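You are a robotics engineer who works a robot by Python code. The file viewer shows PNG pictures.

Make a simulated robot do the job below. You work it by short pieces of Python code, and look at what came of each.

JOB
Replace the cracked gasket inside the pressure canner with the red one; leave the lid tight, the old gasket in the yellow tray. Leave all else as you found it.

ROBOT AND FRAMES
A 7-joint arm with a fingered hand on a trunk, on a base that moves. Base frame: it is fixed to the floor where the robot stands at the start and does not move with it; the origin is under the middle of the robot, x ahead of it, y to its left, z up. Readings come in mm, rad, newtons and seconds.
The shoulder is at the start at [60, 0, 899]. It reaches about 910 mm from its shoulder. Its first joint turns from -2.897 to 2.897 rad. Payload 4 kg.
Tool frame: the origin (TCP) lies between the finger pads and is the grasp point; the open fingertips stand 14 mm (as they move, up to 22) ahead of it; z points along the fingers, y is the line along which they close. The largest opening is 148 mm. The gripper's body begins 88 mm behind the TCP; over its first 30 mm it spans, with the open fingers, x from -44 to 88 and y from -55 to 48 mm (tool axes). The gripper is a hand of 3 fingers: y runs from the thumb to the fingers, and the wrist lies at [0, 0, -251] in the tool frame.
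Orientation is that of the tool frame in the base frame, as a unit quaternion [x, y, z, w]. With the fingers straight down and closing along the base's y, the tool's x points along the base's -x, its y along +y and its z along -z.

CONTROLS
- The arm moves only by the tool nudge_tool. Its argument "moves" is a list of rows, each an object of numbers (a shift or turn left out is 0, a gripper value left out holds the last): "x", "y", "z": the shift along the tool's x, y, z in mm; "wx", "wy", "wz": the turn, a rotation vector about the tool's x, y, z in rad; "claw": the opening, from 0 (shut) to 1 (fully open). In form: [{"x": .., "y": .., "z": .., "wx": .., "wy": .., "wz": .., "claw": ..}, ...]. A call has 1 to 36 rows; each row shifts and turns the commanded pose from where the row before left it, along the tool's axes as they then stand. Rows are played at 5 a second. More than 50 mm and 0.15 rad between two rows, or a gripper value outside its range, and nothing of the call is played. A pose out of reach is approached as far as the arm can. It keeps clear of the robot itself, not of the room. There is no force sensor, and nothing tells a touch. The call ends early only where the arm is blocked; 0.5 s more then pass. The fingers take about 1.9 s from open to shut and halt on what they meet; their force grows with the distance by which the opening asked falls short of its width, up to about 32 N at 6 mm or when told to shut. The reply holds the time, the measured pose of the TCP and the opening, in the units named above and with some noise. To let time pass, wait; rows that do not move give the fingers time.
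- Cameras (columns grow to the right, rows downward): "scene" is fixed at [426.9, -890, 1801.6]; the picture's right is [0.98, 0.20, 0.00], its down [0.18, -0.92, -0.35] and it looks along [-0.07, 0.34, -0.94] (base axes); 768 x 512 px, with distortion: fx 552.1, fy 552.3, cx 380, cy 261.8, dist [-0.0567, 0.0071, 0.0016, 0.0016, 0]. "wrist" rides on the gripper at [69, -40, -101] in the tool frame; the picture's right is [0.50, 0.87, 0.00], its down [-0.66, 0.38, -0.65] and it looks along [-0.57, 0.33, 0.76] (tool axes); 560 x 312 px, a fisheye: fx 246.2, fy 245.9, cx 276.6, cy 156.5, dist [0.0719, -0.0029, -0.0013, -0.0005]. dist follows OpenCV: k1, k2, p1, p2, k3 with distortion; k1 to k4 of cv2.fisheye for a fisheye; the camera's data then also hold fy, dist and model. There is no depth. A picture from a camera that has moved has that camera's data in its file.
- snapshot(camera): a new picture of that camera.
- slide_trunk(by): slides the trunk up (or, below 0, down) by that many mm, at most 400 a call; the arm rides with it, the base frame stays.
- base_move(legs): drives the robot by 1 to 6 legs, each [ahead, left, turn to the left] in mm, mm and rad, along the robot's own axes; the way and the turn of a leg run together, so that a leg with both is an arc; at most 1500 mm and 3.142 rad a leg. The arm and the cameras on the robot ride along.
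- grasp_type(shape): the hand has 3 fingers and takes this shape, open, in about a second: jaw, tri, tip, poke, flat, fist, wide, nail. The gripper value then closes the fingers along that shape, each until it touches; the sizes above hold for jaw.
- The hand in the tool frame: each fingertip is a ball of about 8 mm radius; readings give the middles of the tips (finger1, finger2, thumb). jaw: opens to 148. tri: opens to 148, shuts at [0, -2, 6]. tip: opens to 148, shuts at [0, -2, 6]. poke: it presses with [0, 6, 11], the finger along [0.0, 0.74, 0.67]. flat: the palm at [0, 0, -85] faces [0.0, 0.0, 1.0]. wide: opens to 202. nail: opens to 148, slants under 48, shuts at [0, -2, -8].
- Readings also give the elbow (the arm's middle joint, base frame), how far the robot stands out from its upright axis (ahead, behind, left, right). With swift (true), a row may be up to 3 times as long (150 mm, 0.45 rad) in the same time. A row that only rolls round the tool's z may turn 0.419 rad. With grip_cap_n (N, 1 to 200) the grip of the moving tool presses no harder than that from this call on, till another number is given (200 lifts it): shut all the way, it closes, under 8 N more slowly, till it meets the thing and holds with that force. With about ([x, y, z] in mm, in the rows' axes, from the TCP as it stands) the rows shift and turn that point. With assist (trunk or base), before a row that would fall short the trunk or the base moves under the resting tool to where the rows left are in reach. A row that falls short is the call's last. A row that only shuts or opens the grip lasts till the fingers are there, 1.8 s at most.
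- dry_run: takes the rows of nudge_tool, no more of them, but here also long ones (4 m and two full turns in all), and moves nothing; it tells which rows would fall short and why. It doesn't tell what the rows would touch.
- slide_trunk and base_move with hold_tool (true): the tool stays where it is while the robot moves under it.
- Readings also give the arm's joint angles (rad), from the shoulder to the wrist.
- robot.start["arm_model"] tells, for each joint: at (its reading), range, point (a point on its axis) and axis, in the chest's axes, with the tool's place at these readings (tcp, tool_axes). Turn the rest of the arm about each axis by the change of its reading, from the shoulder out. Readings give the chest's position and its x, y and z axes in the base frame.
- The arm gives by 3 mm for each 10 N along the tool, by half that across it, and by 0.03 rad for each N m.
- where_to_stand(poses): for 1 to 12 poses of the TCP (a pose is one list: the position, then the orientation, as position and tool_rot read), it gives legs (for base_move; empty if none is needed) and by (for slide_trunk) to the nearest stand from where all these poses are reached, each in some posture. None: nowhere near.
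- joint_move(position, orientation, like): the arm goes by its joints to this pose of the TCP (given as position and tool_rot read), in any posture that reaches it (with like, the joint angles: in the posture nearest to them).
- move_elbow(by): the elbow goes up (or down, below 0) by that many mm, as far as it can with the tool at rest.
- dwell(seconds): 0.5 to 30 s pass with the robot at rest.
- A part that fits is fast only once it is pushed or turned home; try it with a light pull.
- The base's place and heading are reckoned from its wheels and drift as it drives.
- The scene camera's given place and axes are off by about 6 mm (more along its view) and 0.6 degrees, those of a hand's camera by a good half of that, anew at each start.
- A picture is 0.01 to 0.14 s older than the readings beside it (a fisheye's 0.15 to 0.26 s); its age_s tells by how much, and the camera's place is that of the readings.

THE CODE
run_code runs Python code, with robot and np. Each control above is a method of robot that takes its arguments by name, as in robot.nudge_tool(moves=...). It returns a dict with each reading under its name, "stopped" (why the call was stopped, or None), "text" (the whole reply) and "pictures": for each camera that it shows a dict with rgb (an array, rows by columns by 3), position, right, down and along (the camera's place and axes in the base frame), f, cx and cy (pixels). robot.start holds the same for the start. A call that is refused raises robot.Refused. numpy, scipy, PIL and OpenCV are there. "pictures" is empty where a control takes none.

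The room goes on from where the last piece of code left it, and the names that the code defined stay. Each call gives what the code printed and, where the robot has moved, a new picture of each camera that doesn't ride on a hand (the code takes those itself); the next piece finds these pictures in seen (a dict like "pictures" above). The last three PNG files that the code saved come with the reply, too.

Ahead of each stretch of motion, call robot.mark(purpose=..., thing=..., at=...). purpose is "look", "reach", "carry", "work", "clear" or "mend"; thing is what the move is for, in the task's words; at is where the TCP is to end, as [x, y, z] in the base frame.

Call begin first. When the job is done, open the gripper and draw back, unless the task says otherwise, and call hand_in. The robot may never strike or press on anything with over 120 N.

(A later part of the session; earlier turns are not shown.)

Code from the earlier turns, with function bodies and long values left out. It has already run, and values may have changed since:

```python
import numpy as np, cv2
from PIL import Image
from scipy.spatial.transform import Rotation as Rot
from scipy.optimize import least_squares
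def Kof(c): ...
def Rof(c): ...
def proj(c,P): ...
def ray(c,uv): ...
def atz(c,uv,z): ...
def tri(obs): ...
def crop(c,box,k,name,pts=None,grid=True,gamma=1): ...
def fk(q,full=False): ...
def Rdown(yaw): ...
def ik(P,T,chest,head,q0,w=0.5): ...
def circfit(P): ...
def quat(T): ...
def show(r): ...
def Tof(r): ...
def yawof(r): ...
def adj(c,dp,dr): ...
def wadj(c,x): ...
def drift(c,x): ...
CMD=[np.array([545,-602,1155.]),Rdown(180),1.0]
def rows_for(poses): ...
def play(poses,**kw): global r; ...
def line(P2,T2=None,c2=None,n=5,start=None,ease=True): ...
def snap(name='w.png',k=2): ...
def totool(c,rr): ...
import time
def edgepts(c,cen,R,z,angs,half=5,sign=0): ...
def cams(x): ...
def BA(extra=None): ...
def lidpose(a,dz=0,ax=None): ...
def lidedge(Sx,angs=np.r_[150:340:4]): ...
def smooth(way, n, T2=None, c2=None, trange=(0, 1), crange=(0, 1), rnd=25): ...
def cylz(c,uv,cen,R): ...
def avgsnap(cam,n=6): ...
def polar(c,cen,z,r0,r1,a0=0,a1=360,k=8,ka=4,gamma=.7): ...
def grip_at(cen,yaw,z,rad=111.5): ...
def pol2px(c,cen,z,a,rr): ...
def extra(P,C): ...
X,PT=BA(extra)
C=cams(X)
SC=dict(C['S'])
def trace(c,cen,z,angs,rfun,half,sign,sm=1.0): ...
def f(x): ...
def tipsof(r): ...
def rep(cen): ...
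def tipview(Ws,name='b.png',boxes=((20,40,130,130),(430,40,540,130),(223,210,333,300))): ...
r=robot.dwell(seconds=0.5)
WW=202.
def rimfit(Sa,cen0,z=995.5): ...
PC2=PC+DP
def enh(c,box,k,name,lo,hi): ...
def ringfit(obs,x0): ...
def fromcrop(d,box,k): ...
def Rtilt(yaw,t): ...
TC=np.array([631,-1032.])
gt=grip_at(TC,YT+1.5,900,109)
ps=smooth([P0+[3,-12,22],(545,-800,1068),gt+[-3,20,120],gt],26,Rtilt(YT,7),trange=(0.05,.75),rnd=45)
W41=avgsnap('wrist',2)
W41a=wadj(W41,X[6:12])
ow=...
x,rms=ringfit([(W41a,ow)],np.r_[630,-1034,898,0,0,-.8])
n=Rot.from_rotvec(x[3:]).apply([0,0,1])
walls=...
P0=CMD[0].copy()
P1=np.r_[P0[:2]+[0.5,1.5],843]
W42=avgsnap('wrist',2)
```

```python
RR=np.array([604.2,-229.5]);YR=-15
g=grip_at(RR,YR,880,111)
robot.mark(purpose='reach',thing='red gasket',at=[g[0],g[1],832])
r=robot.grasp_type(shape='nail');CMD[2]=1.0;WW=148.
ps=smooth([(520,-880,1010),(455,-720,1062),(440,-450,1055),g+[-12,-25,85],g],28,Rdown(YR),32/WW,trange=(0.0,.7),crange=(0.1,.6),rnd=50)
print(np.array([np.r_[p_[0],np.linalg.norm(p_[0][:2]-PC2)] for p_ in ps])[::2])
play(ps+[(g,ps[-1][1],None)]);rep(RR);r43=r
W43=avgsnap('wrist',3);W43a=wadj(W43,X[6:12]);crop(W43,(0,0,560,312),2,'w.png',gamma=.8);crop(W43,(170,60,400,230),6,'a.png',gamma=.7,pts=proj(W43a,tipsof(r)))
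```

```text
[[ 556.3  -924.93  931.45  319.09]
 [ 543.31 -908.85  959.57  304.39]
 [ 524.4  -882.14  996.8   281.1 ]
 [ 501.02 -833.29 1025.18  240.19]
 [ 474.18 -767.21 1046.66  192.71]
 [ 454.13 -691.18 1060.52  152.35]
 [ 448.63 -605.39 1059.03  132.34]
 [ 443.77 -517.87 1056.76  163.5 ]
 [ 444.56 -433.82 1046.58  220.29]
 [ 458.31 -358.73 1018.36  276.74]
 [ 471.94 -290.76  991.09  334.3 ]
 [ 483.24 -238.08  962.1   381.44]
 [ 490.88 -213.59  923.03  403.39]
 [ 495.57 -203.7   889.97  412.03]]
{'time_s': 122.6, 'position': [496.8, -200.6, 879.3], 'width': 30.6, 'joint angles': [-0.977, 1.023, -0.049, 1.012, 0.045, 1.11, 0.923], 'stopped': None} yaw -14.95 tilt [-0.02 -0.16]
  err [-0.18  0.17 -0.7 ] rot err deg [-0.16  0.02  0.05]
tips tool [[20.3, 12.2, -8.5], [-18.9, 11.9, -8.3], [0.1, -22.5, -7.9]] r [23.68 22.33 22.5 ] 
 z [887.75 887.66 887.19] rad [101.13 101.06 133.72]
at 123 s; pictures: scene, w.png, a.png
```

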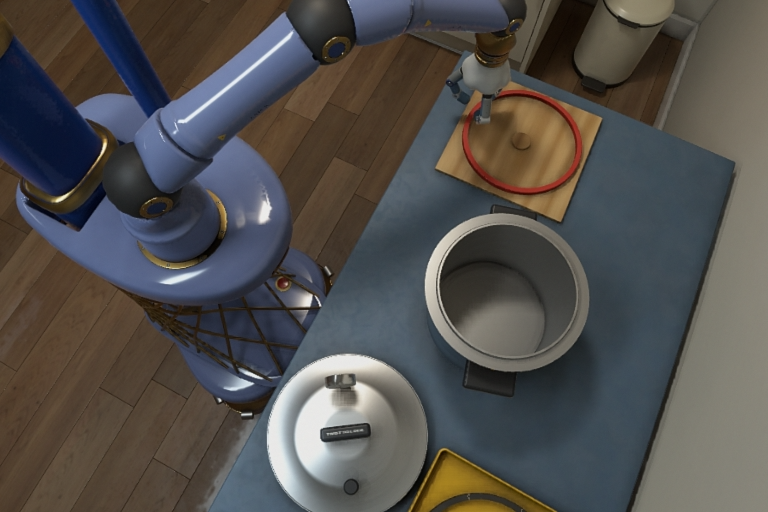

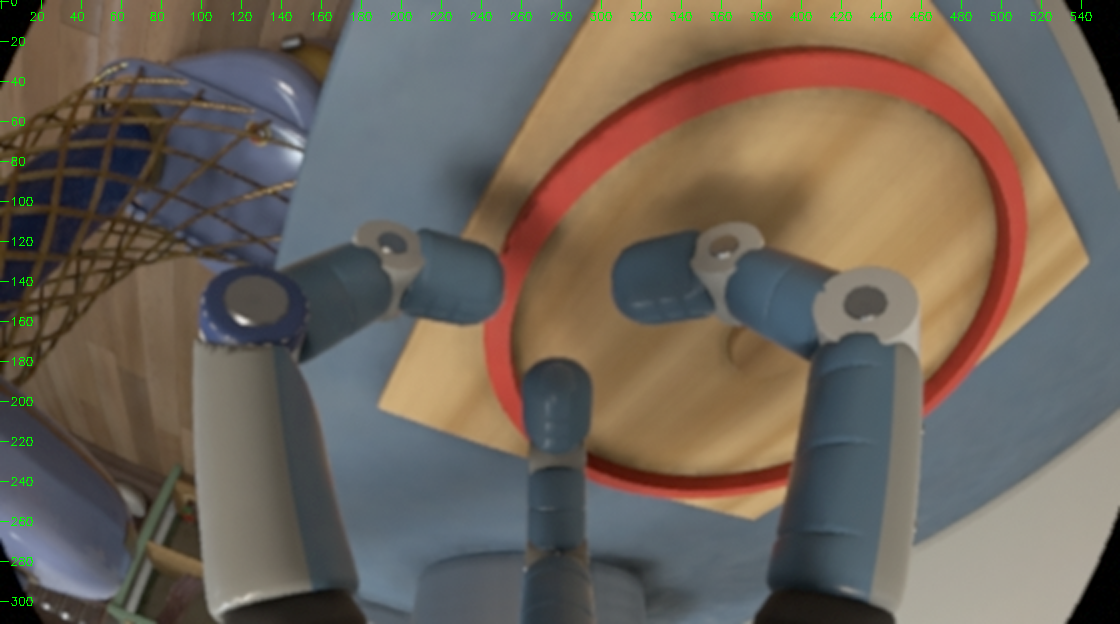

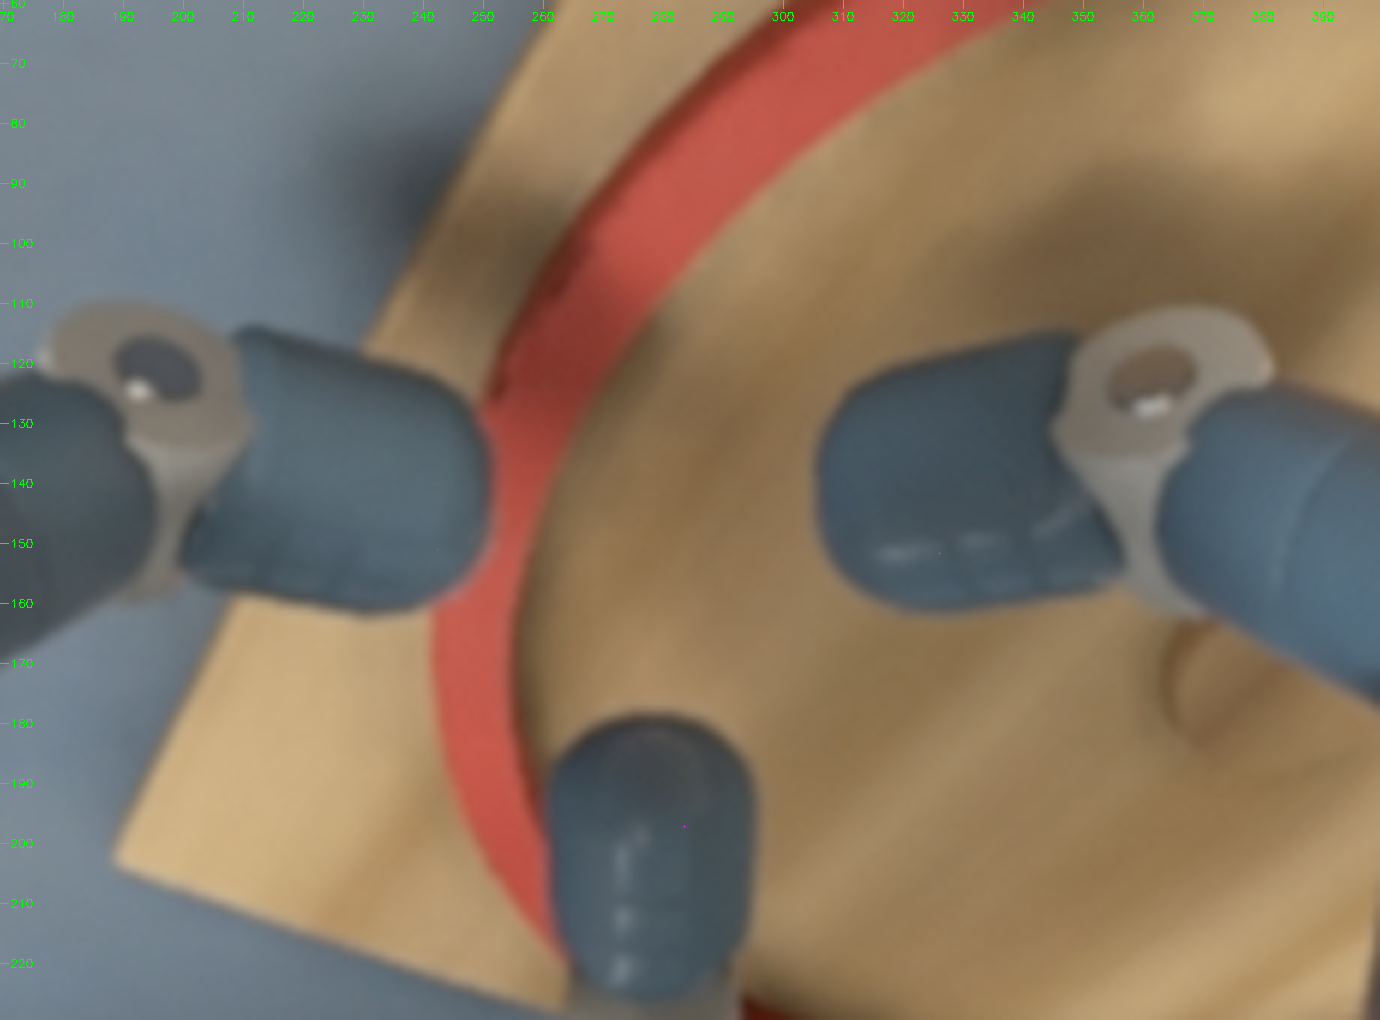

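```python
def traceR(c,cen,z,angs,R,half,sign):
    f=c['rgb'].astype(np.float32);g=(f[...,0]-f[...,1])/(f.sum(2)+30)*255
    cc=dict(c);cc['rgb']=g[...,None];return trace(cc,cen,z,angs,lambda a:R,half,sign)
Image.fromarray(polar(W43a,RR,834,100,138,k=12)).save('a.png')
eo=traceR(W43a,RR,834,np.r_[0:80:5,185:215:4,245:290:5,335:360:5],122,5,-1)
ei=traceR(W43a,RR,834,np.r_[110:172:4],112,4,1)
for z in (830,832,834,836,838):
    P=atz(W43a,eo,z);Q=atz(W43a,ei,z)
    o=least_squares(lambda x:np.r_[np.hypot(*(P[:,:2]-x[:2]).T)-x[2],np.hypot(*(Q[:,:2]-x[:2]).T)-x[2]+10],[*RR,122],loss='soft_l1',f_scale=.3);print(z,o.x,np.std(o.fun))
print(atz(W43a,[(188.5,203),(376.5,259.5),(544,130)],826),PT['b4'],PT['b3'],PT['b2'])
```

```text
830 [ 608.84 -234.24  127.34] 1.519419004479507
832 [ 606.89 -232.63  125.65] 1.4806423725200495
834 [ 604.94 -231.03  123.96] 1.443503419487657
836 [ 602.99 -229.43  122.28] 1.4081844052613106
838 [ 601.04 -227.82  120.59] 1.374834747631303
[[ 434.06 -330.19  826.  ]
 [ 700.76 -401.96  826.  ]
 [ 768.7  -134.92  826.  ]] [ 438.87 -326.16  825.64] [ 699.13 -393.59  825.8 ] [ 767.71 -136.17  825.8 ]
at 123 s; pictures: a.png
```

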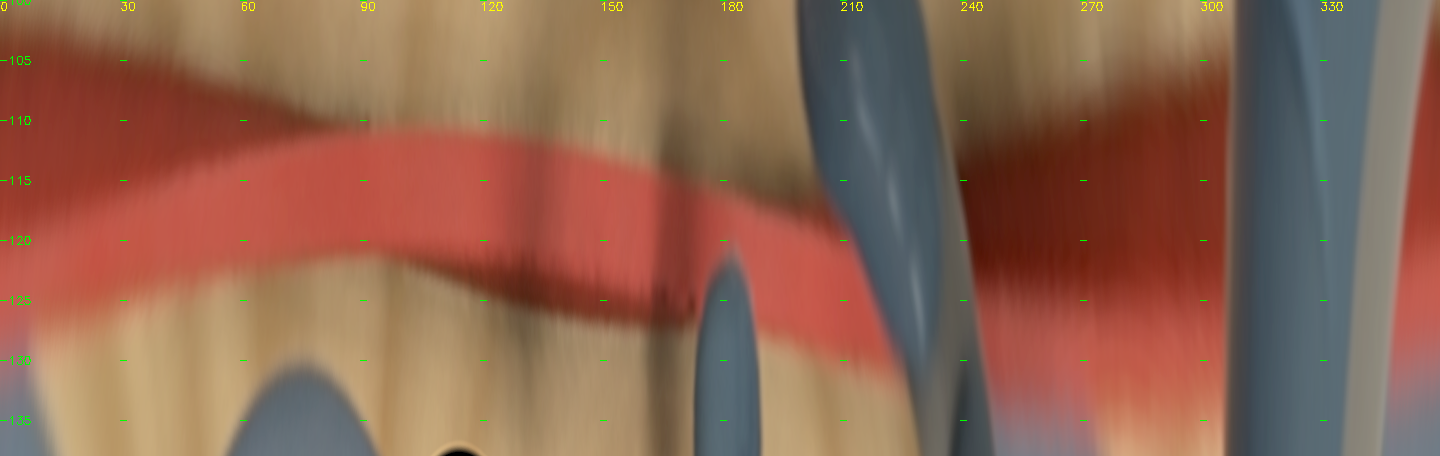

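```python
def redfit(c,cen,z0,ao,ai,zs,show_=True):
    cen=np.array(cen,float)
    for it,h in enumerate((9,4,2.5)):
        eo=traceR(c,cen,z0,ao,122,h,-1);ei=traceR(c,cen,z0,ai,112,h,1)
        def f(x): return np.r_[np.hypot(*(atz(c,eo,x[2])[:,:2]-x[:2]).T)-122.2,np.hypot(*(atz(c,ei,x[2])[:,:2]-x[:2]).T)-112]
        o=least_squares(f,[*cen,z0],loss='cauchy',f_scale=.5);cen=o.x[:2];z0=o.x[2]
    return o.x,np.median(np.abs(o.fun)),len(eo),len(ei)
x,*rest=redfit(W43a,RR+[-4,0],838,np.r_[0:80:5,188:215:4,245:290:5,335:360:5],np.r_[110:172:4],None);print(x,rest)
Image.fromarray(np.vstack([polar(W43a,x[:2],x[2],100,134,k=12),polar(W43a,x[:2],x[2]-8,100,134,k=12)])).save('a.png')
for z in (826,828,830,832): 
    b=atz(W43a,[(188.5,203),(376.5,259.5),(544,130)],z);print(z,b[:,:2].ravel(),np.linalg.norm(b[1]-b[0]),np.linalg.norm(b[2]-b[1]))
```

```text
[ 599.39 -230.77  840.32] [np.float64(0.14400994770598885), 36, 16]
826 [ 434.06 -330.19  700.76 -401.96  768.7  -134.92] 276.1857957155081 275.55029470935756
828 [ 434.56 -327.39  697.74 -398.21  764.78 -134.69] 272.5395520172118 271.9124409846763
830 [ 435.06 -324.58  694.72 -394.46  760.86 -134.47] 268.89330831891544 268.2745872599951
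832 [ 435.56 -321.78  691.7  -390.71  756.95 -134.24] 265.247064620619 264.6367335353139
at 123 s; pictures: a.png
```

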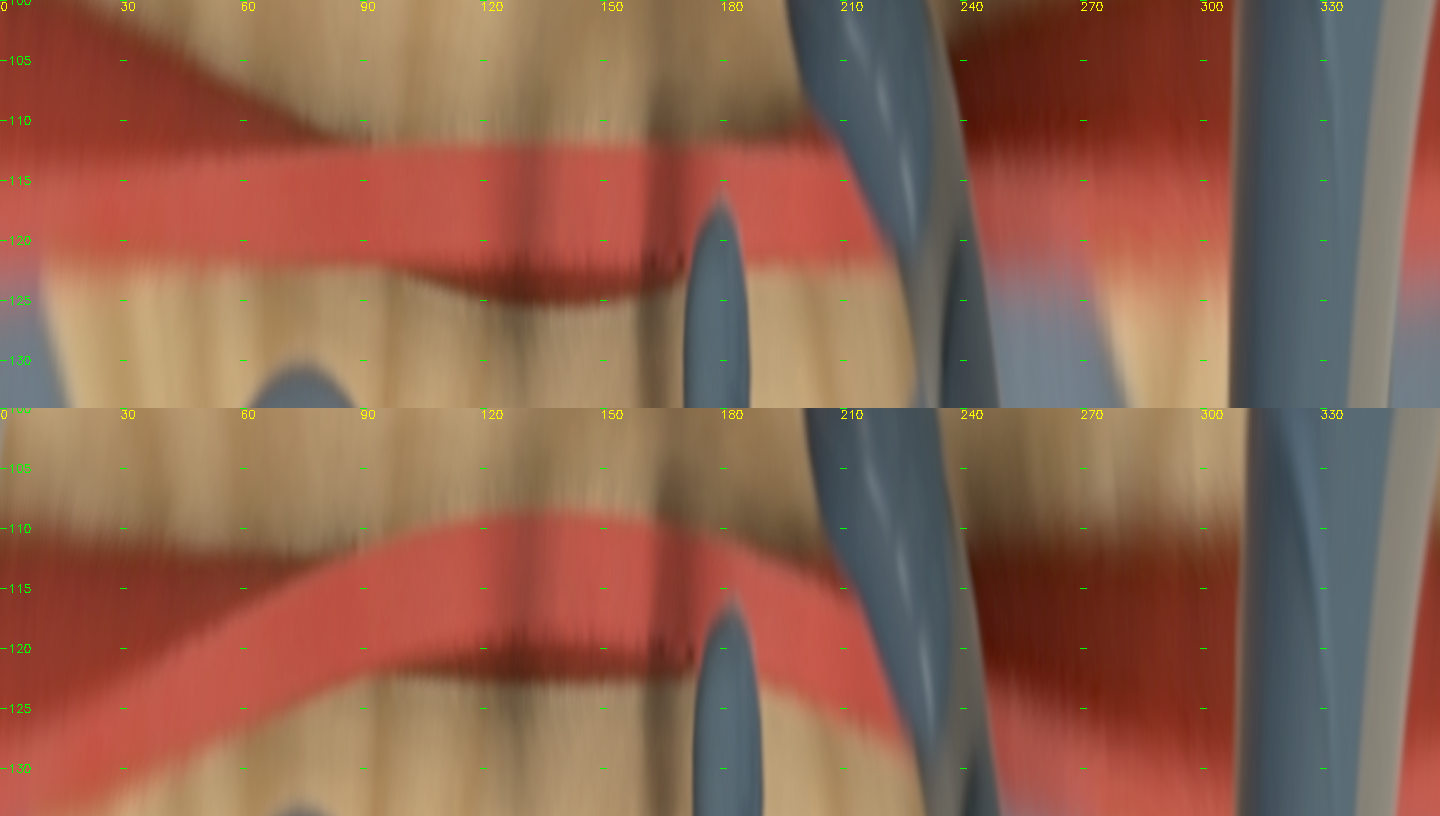

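```python
RR=np.array([599.4,-230.8]);g=grip_at(RR,YR,833,109.3)
play([(g+[dx,0,h],CMD[1],None) for dx,h in ((2,40),(1,28),(0,17),(0,9),(0,4),(0,1),(0,0),(0,0))]);rep(RR);r44=r
W44=avgsnap('wrist',3);W44a=wadj(W44,X[6:12]);crop(W44,(170,60,400,240),6,'a.png',gamma=.7,pts=proj(W44a,tipsof(r)))
```

```text
{'time_s': 124.3, 'position': [492.1, -202.2, 831.3], 'width': 30.6, 'joint angles': [-0.977, 1.077, -0.047, 1.058, 0.045, 1.011, 0.922], 'stopped': None} yaw -14.95 tilt [-0.02 -0.16]
  err [-1.72  0.31 -1.7 ] rot err deg [-0.16  0.02  0.05]
tips tool [[20.3, 12.2, -8.5], [-18.9, 11.9, -8.3], [0.1, -22.5, -7.9]] r [23.68 22.33 22.5 ] 
 z [839.75 839.66 839.19] rad [100.91 100.94 133.55]
at 124 s; pictures: scene, a.png
```

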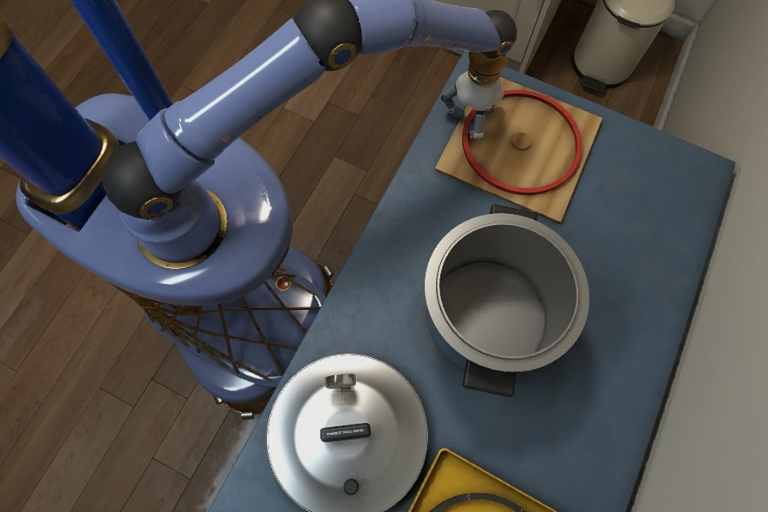

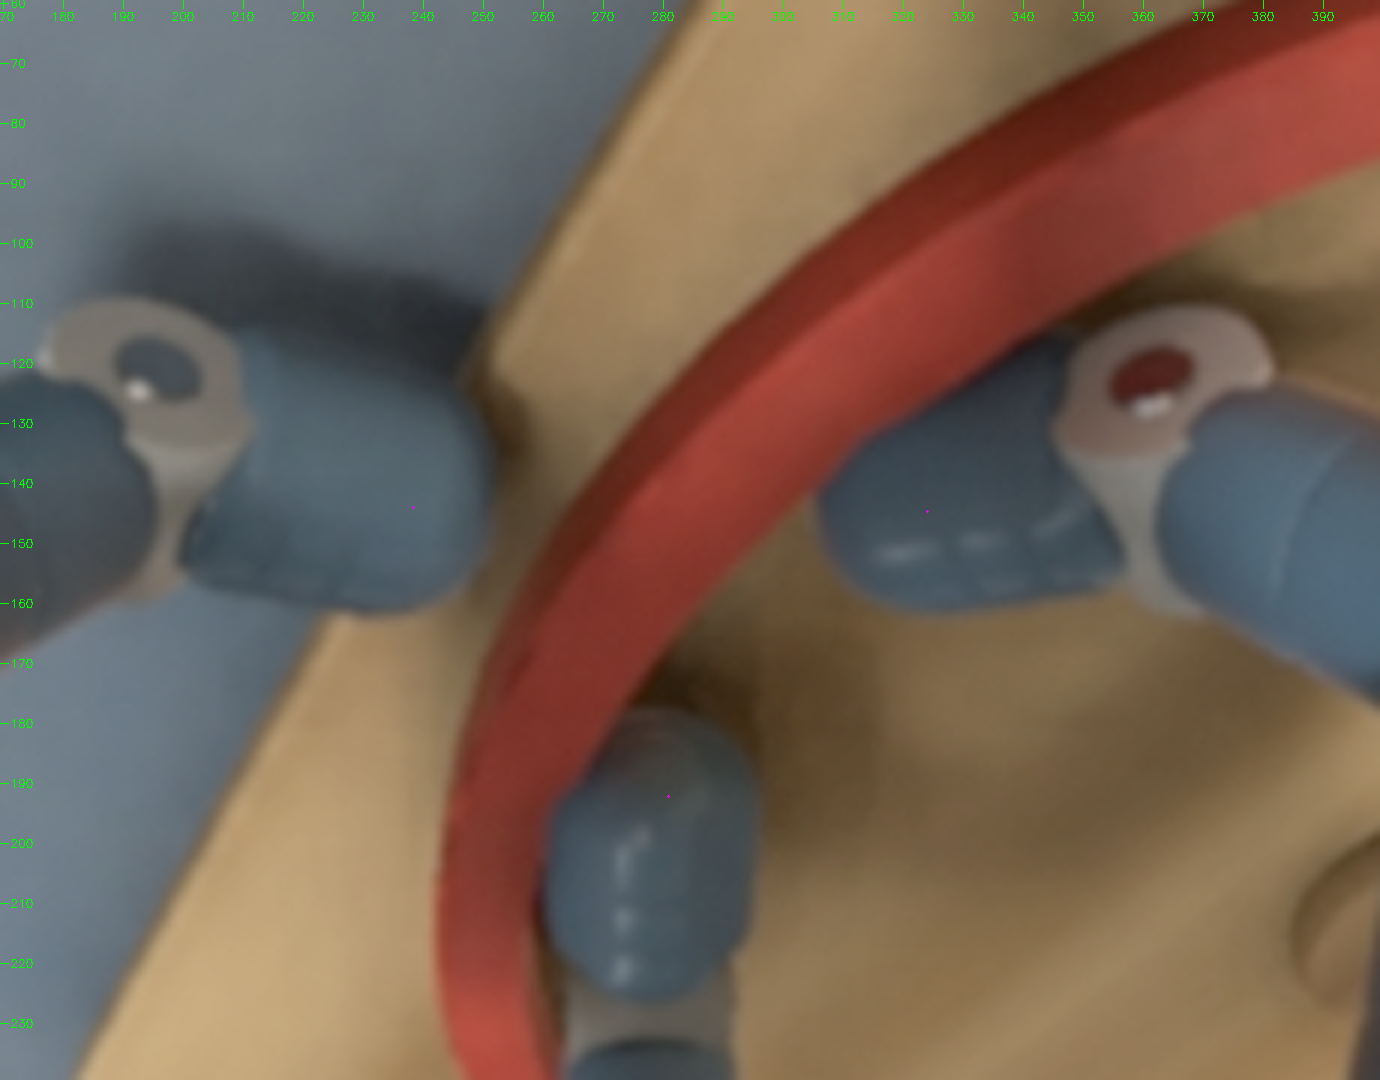

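```python
x,*rest=redfit(W44a,RR,840,np.r_[0:80:5,188:215:4,245:280:5,340:360:5],np.r_[110:176:4],None);print(x,rest)
g=CMD[0]+[1,0,0]
for dz in (2.5,5,7):
    play([(g-[0,0,dz],CMD[1],None)])
    if r['position'][2]-CMD[0][2]>0.3: break
rep(RR);r45=r
```

```text
[ 602.07 -233.32  839.27] [np.float64(0.34750076223782855), 34, 17]
{'time_s': 124.8, 'position': [494.3, -202.8, 830.0], 'width': 30.6, 'joint angles': [-0.977, 1.084, -0.047, 1.049, 0.045, 1.011, 0.922], 'stopped': None} yaw -14.95 tilt [0. 0.]
  err [-0.52 -0.29 -0.5 ] rot err deg [ 0.   -0.    0.05]
{'time_s': 125.4, 'position': [494.5, -200.6, 828.9], 'width': 32.1, 'joint angles': [-0.977, 1.087, -0.045, 1.047, 0.045, 1.009, 0.922], 'stopped': None} yaw -14.95 tilt [ 0.16 -0.02]
  err [-0.32  1.91  0.9 ] rot err deg [-0.02 -0.16  0.05]
tips tool [[19.5, 11.7, -8.2], [-19.7, 11.8, -9.1], [0.5, -22.3, -9.5]] r [22.74 22.96 22.31] 
 z [837.14 838.03 838.34] rad [ 99.83  98.94 131.49]
at 125 s; pictures: scene
```

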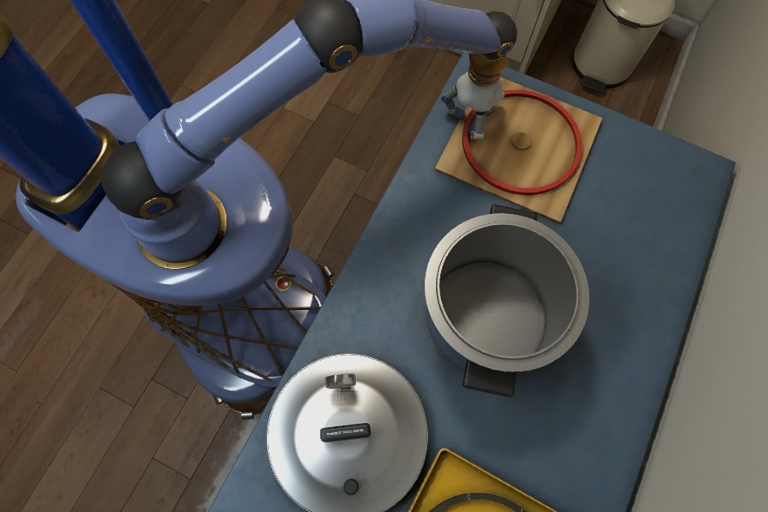

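```python
g=CMD[0].copy()
play([(g,CMD[1],0.0),(g,CMD[1],None)],grip_cap_n=5);rep(RR);r46=r
W46=avgsnap('wrist',3);W46a=wadj(W46,X[6:12]);crop(W46,(170,60,400,240),6,'a.png',gamma=.7,pts=proj(W46a,tipsof(r)))
x,*rest=redfit(W46a,RR,840,np.r_[0:80:5,188:215:4,245:280:5,340:360:5],np.r_[110:160:4],None);print(x,rest)
```

```text
{'time_s': 126.3, 'position': [494.4, -200.7, 829.2], 'width': 17.3, 'joint angles': [-0.977, 1.087, -0.045, 1.045, 0.045, 1.009, 0.922], 'stopped': None} yaw -14.95 tilt [ 0.07 -0.09]
  err [-0.42  1.81  1.2 ] rot err deg [-0.09 -0.07  0.05]
tips tool [[13.5, 8.4, -7.6], [-13.1, 7.8, -8.2], [-0.3, -16.0, -8.7]] r [15.9  15.25 16.  ] 
 z [836.8  837.43 837.87] rad [102.01 102.03 125.24]
[ 601.4  -232.39  839.84] [np.float64(0.26883723520450076), 34, 13]
at 126 s; pictures: scene, a.png
```

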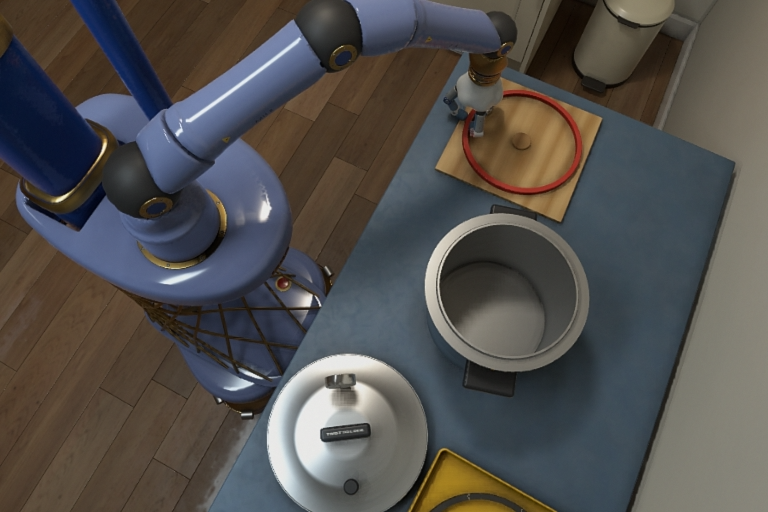

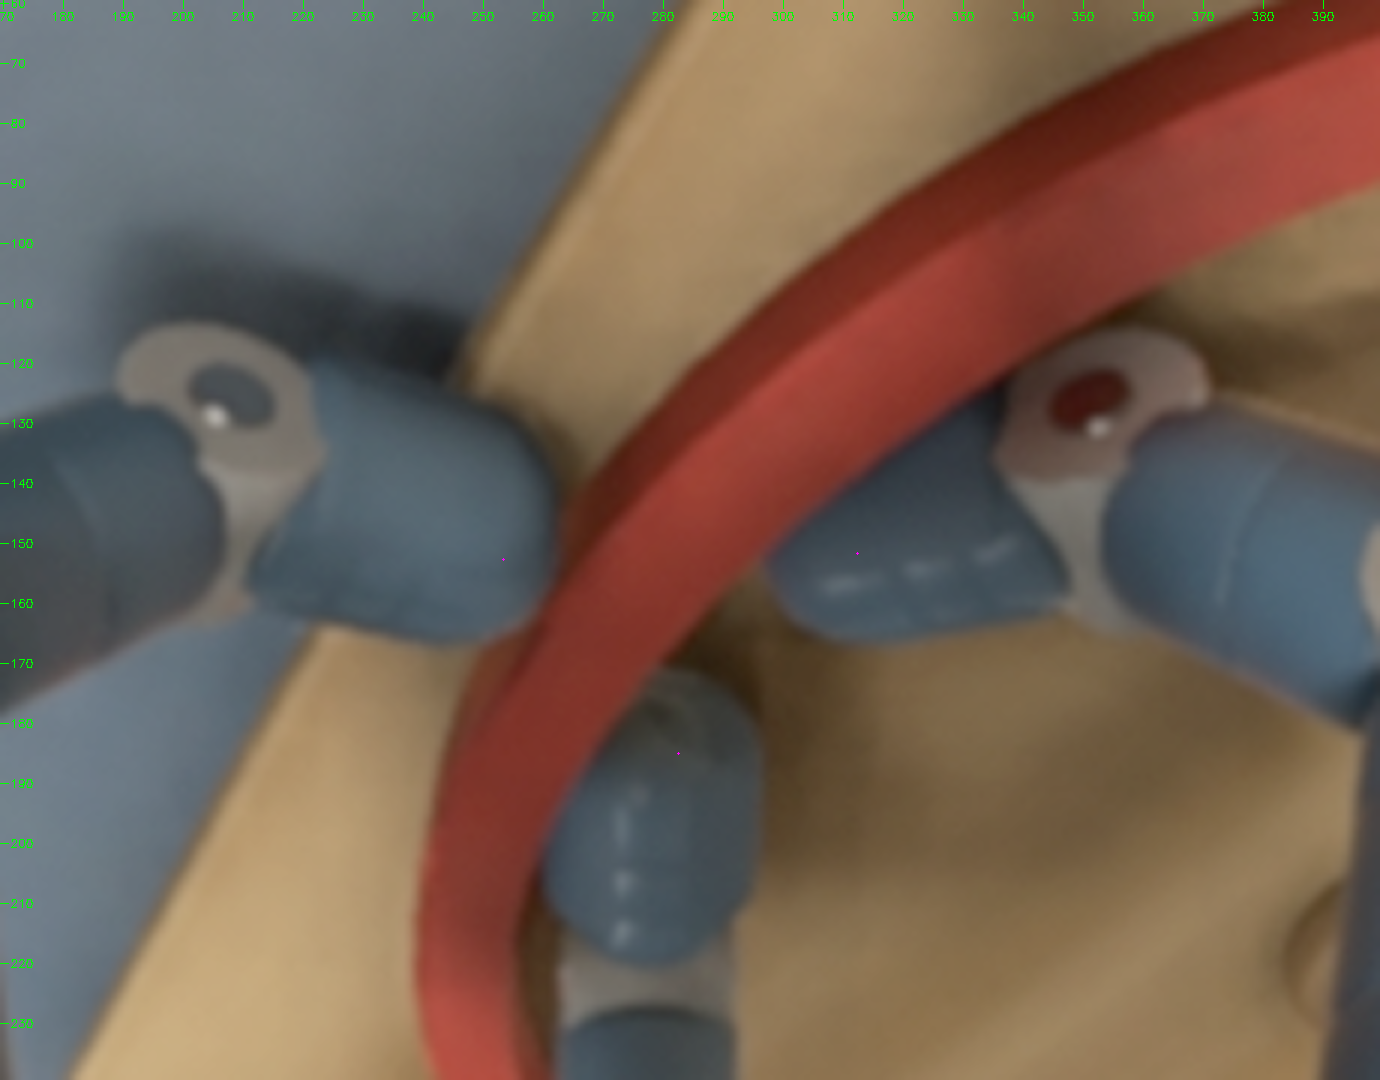

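```python
play([(g,CMD[1],0.0),(g,CMD[1],None)],grip_cap_n=16);rep(RR)
robot.mark(purpose='carry',thing='red gasket',at=[470,-585,1010])
play([(g+[0,0,h],CMD[1],None) for h in (4,11,19,27,35,42,45,45)]);rep(RR);r47=r
W47=avgsnap('wrist',2);W47a=wadj(W47,X[6:12]);crop(W47,(0,0,560,312),2,'w.png',gamma=.8);crop(W47,(170,60,400,240),6,'a.png',gamma=.7)
S47=avgsnap('scene',2);crop(S47,(420,40,620,230),5,'b.png')
```

```text
{'time_s': 127.2, 'position': [495.0, -202.0, 831.7], 'width': 8.6, 'joint angles': [-0.976, 1.086, -0.047, 1.045, 0.045, 1.009, 0.922], 'stopped': None} yaw -14.95 tilt [ 0.23 -0.11]
  err [0.18 0.51 3.7 ] rot err deg [-0.11 -0.23  0.05]
tips tool [[7.4, 3.4, -7.5], [-7.5, 3.4, -7.5], [-0.1, -18.4, -8.0]] r [ 8.14  8.23 18.4 ] 
 z [839.21 839.22 839.62] rad [105.26 105.14 126.73]
{'time_s': 129.1, 'position': [494.5, -202.0, 872.7], 'width': 7.2, 'joint angles': [-0.976, 1.018, -0.047, 1.042, 0.045, 1.087, 0.922], 'stopped': None} yaw -15.11 tilt [-0.09 -0.07]
  err [-0.32  0.51 -0.3 ] rot err deg [-0.07  0.09 -0.11]
tips tool [[6.0, 4.5, -9.2], [-5.0, 4.0, -9.9], [-0.3, -15.7, -9.2]] r [ 7.5  6.4 15.7] 
 z [881.88 882.6  881.92] rad [104.47 104.87 124.47]
at 129 s; pictures: scene, w.png, a.png, b.png
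```

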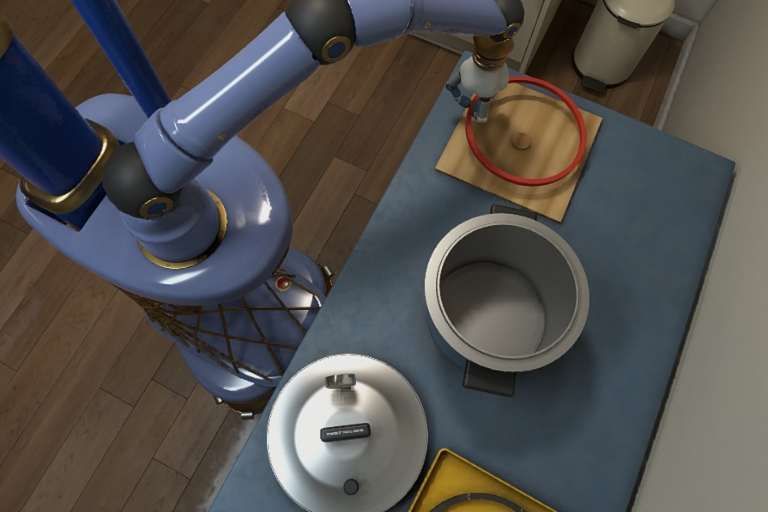

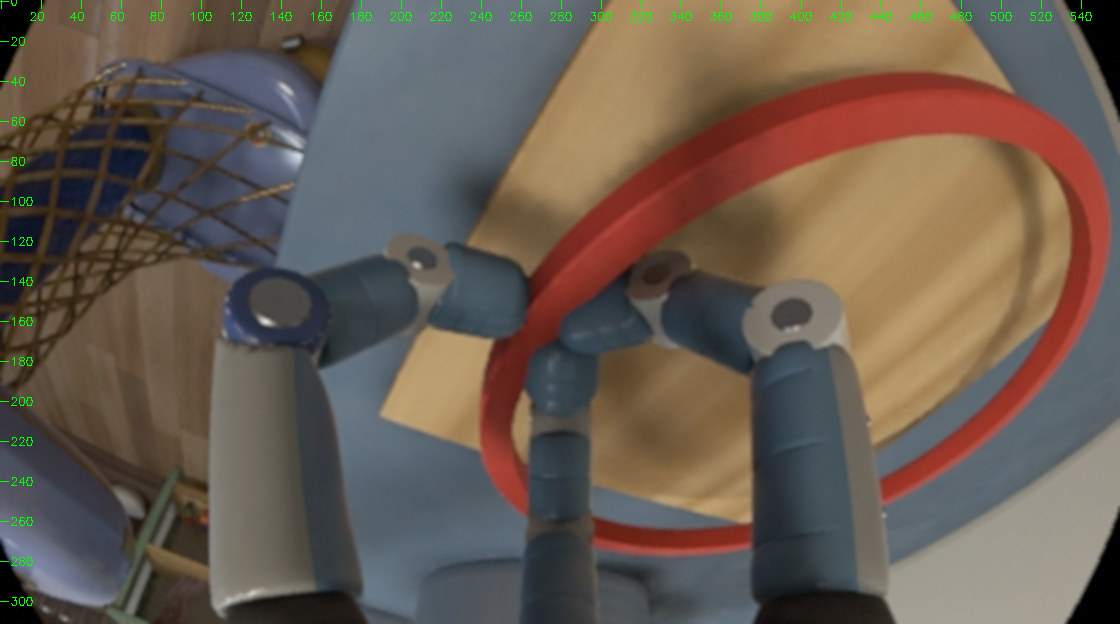

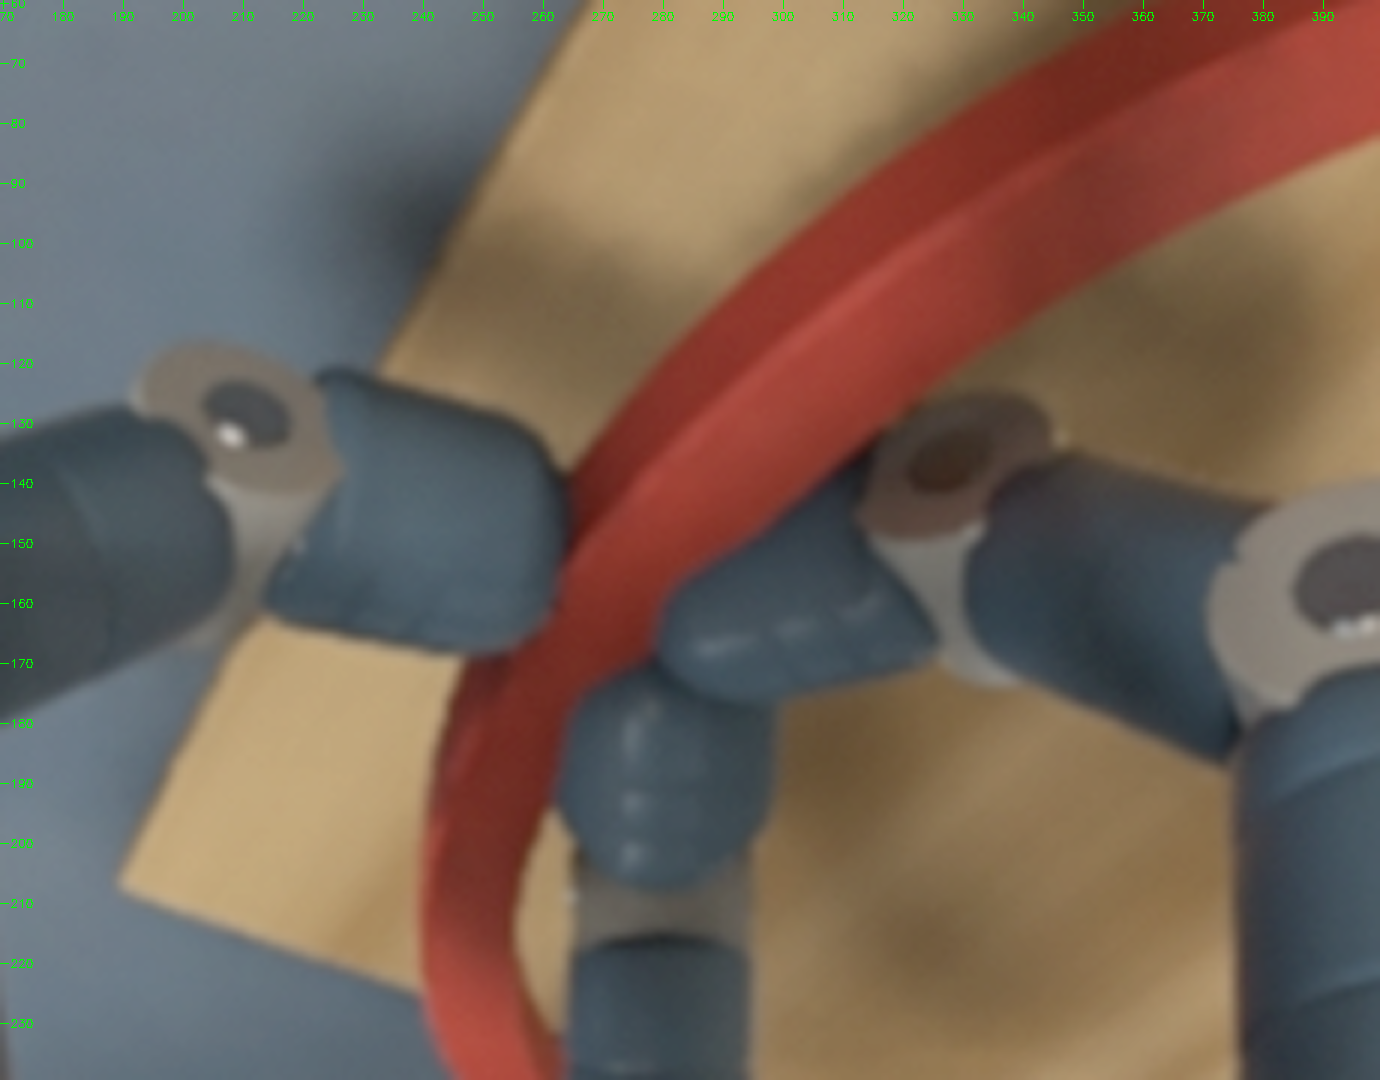

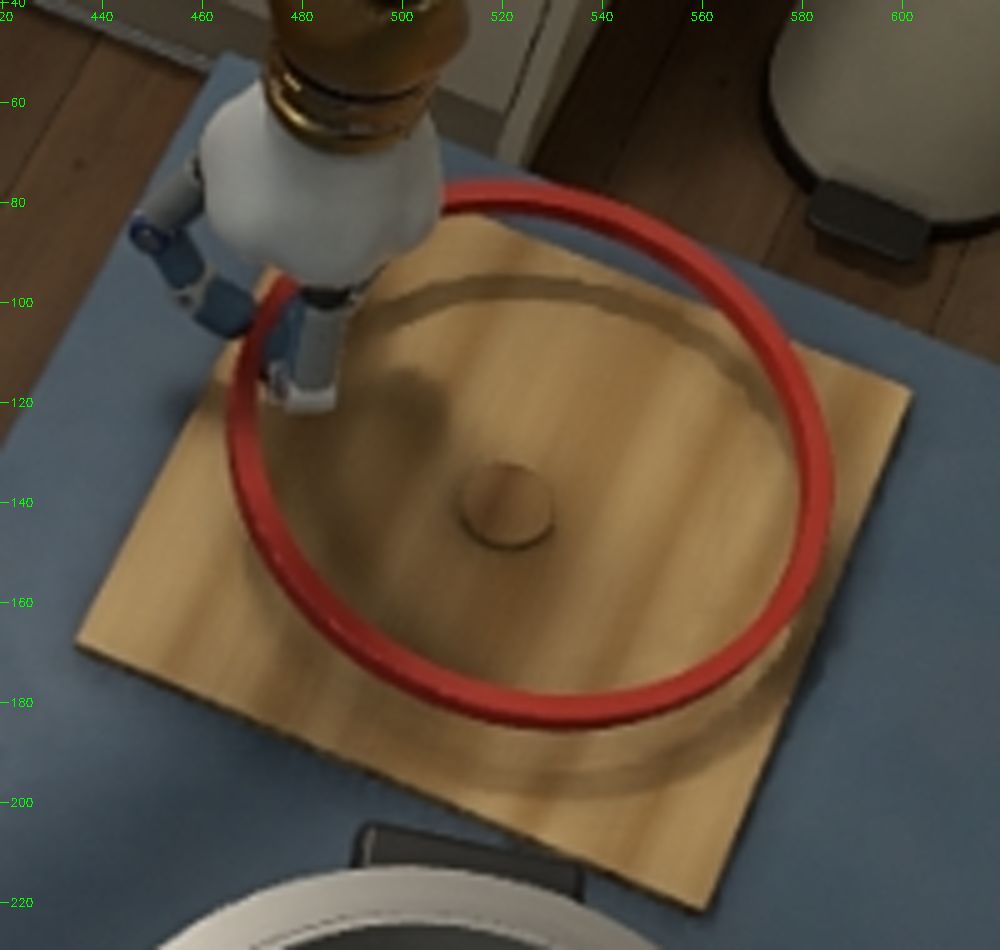

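```python
def redpts(c,box=None):
    f=c['rgb'].astype(np.float32);g=(f[...,0]-1.55*f[...,1])/(f.sum(2)+40)
    k=4;G=cv2.resize(g,None,fx=k,fy=k,interpolation=cv2.INTER_CUBIC);m=(G>0.035).astype(np.uint8)
    if box is not None:
        mm=np.zeros_like(m);mm[box[1]*k:box[3]*k,box[0]*k:box[2]*k]=1;m*=mm
    cs,_=cv2.findContours(m,cv2.RETR_LIST,cv2.CHAIN_APPROX_NONE)
    P=np.concatenate([c_[:,0] for c_ in cs if len(c_)>150])[::12];return (P+.5)/k-.5
HR=8.3
def silres(c,uv,x):
    R=Rot.from_rotvec([x[3],x[4],0]).as_matrix();d=ray(c,uv)@R;o=R.T@(c['position']-x[:3])
    rs=[np.hypot(*(o[:2]+d[:,:2]*((h-o[2])/d[:,2])[:,None]).T) for h in (0,-HR)]
    ro=np.minimum(*rs)-122.2;ri=112-np.maximum(*rs);w=np.clip(np.abs(d[:,2])*1.4,0.3,1)
    return np.maximum(ro,ri)*w
def redpose(obs,x0):
    x=np.r_[x0,np.zeros(len(obs))]
    for fs in (6,2,.7):
        o=least_squares(lambda x:np.concatenate([(silres(c,uv,x)-x[5+i])*w for i,(c,uv,w) in enumerate(obs)]),x,x_scale=[1,1,1,.01,.01]+[1]*len(obs),loss='cauchy',f_scale=fs);x=o.x
    return x,np.median(np.abs(o.fun))
def report(x,rr):
    R=Rot.from_rotvec([x[3],x[4],0]).as_matrix();T=Tof(rr)
    c_=T.T@(x[:3]-rr['position']);n=T.T@R[:,2];print('centre',x[:3],'tilt',np.degrees(x[3:5]),'bias',x[5:],'| tool centre',c_,'droop %.2f roll %.2f'%(np.degrees(np.arctan2(n[1],-n[2])),np.degrees(np.arctan2(n[0],-n[2]))));return c_,n
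S47a=dict(C['S']);S47a['rgb']=S47['rgb']
pw=redpts(W47a,(200,0,560,312));psn=redpts(S47a,(440,40,620,230))
x,m=redpose([(W47a,pw,1)],[601,-232,872,0,0.08]);print(m);report(x,r47)
x,m=redpose([(W47a,pw,1),(S47a,psn,.4)],x[:5]);print(m);report(x,r47)
crop(W47,(200,0,560,312),3,'a.png',pts=pw)
time.sleep(1)
W48=avgsnap('wrist',2);W48a=wadj(W48,X[6:12]);x,m=redpose([(W48a,redpts(W48a,(200,0,560,312)),1)],x[:5]);report(x,r47)
```

```text
0.4335081443057419
centre [ 601.24 -228.77  874.55] tilt [1.52 3.72] bias [0.9] | tool centre [  1.99 110.03  -1.99] droop 3.92 roll -0.59
0.4033260334512093
centre [ 601.9  -228.26  874.5 ] tilt [1.42 3.85] bias [0.97 0.56] | tool centre [  2.65 110.52  -1.94] droop 4.01 roll -0.46
centre [ 601.24 -228.75  874.57] tilt [1.52 3.74] bias [0.9] | tool centre [  2.01 110.02  -2.01] droop 3.94 roll -0.59
at 129 s; pictures: a.png
```

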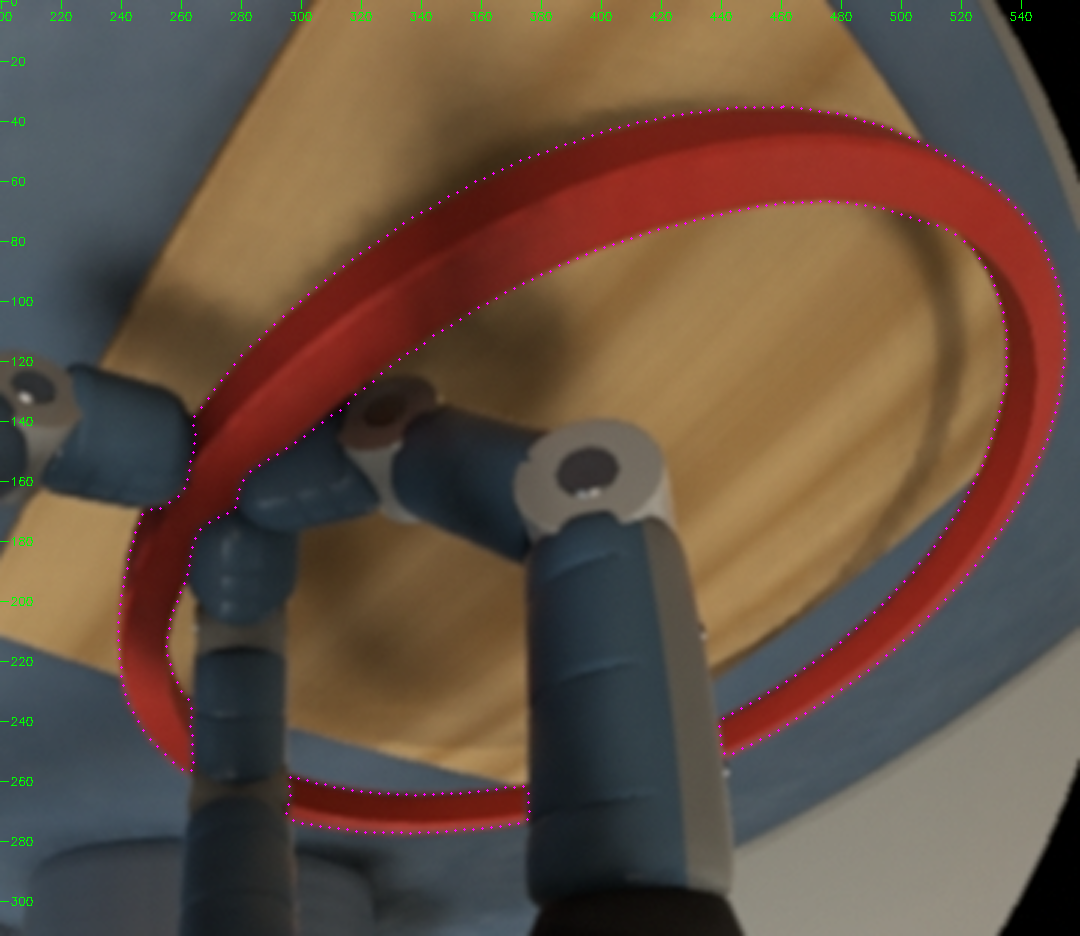

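```python
T=CMD[1];off=T@np.array([2.,110.,0]);P0=CMD[0].copy()
gp=np.r_[PC2-off[:2],1036]
robot.mark(purpose='carry',thing='red gasket onto the canner rim',at=[gp[0],gp[1],1000])
ps=smooth([P0+[-3,-15,90],P0+[-8,-70,178],gp+[3,60,16],gp],25,rnd=40)
print(np.array([np.r_[p_[0],np.linalg.norm((p_[0]+off)[:2]-PC2)] for p_ in ps])[::2])
play(ps+[(gp,T,None)]);rep(PC2);r49=r
W49=avgsnap('wrist',3);W49a=wadj(W49,X[6:12]);crop(W49,(200,0,560,312),4,'w.png',gamma=.8)
S49=avgsnap('scene',3);S49a=dict(C['S']);S49a['rgb']=S49['rgb'];crop(S49,(400,185,630,400),5,'a.png',gamma=.7)
x,m=redpose([(W49a,redpts(W49a,(200,0,560,312)),1)],[*PC2,1038,0,0.07]);print(m);report(x,r49)
Image.fromarray(np.vstack([polar(W49a,PC2,997.8,98,134,k=12),polar(W49a,PC2,993.8,98,134,k=12)])).save('b.png')
```

```text
[[ 494.6  -203.63  879.73  377.17]
 [ 493.83 -207.48  902.79  373.29]
 [ 492.68 -213.57  936.6   367.15]
 [ 490.97 -227.57  976.55  353.08]
 [ 488.64 -252.56 1019.    328.01]
 [ 486.24 -290.18 1047.93  290.32]
 [ 484.05 -343.8  1051.29  236.66]
 [ 481.93 -398.59 1051.51  181.83]
 [ 479.91 -450.47 1051.72  129.91]
 [ 478.08 -497.05 1051.42   83.29]
 [ 476.4  -535.53 1046.92   44.78]
 [ 475.02 -563.85 1040.37   16.42]
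 [ 474.2  -580.25 1036.      0.  ]]
{'time_s': 134.6, 'position': [474.1, -581.0, 1034.4], 'width': 7.1, 'joint angles': [-0.412, 0.346, -0.162, 1.703, 0.059, 1.1, 0.222], 'stopped': None} yaw -15.11 tilt [-0.09 -0.07]
  err [-0.1  -0.75 -1.6 ] rot err deg [-0.07  0.09 -0.11]
tips tool [[6.3, 4.2, -8.6], [-5.0, 4.0, -9.9], [-0.3, -15.7, -9.2]] r [ 7.57  6.4  15.7 ] 
 z [1042.98 1044.3  1043.62] rad [105.74 106.18 125.63]
0.43570499545391045
centre [ 580.66 -605.79 1036.85] tilt [2.11 4.65] bias [0.49] | tool centre [  3.85 109.34  -2.59] droop 4.97 roll -0.92
at 135 s; pictures: scene, w.png, a.png, b.png
```

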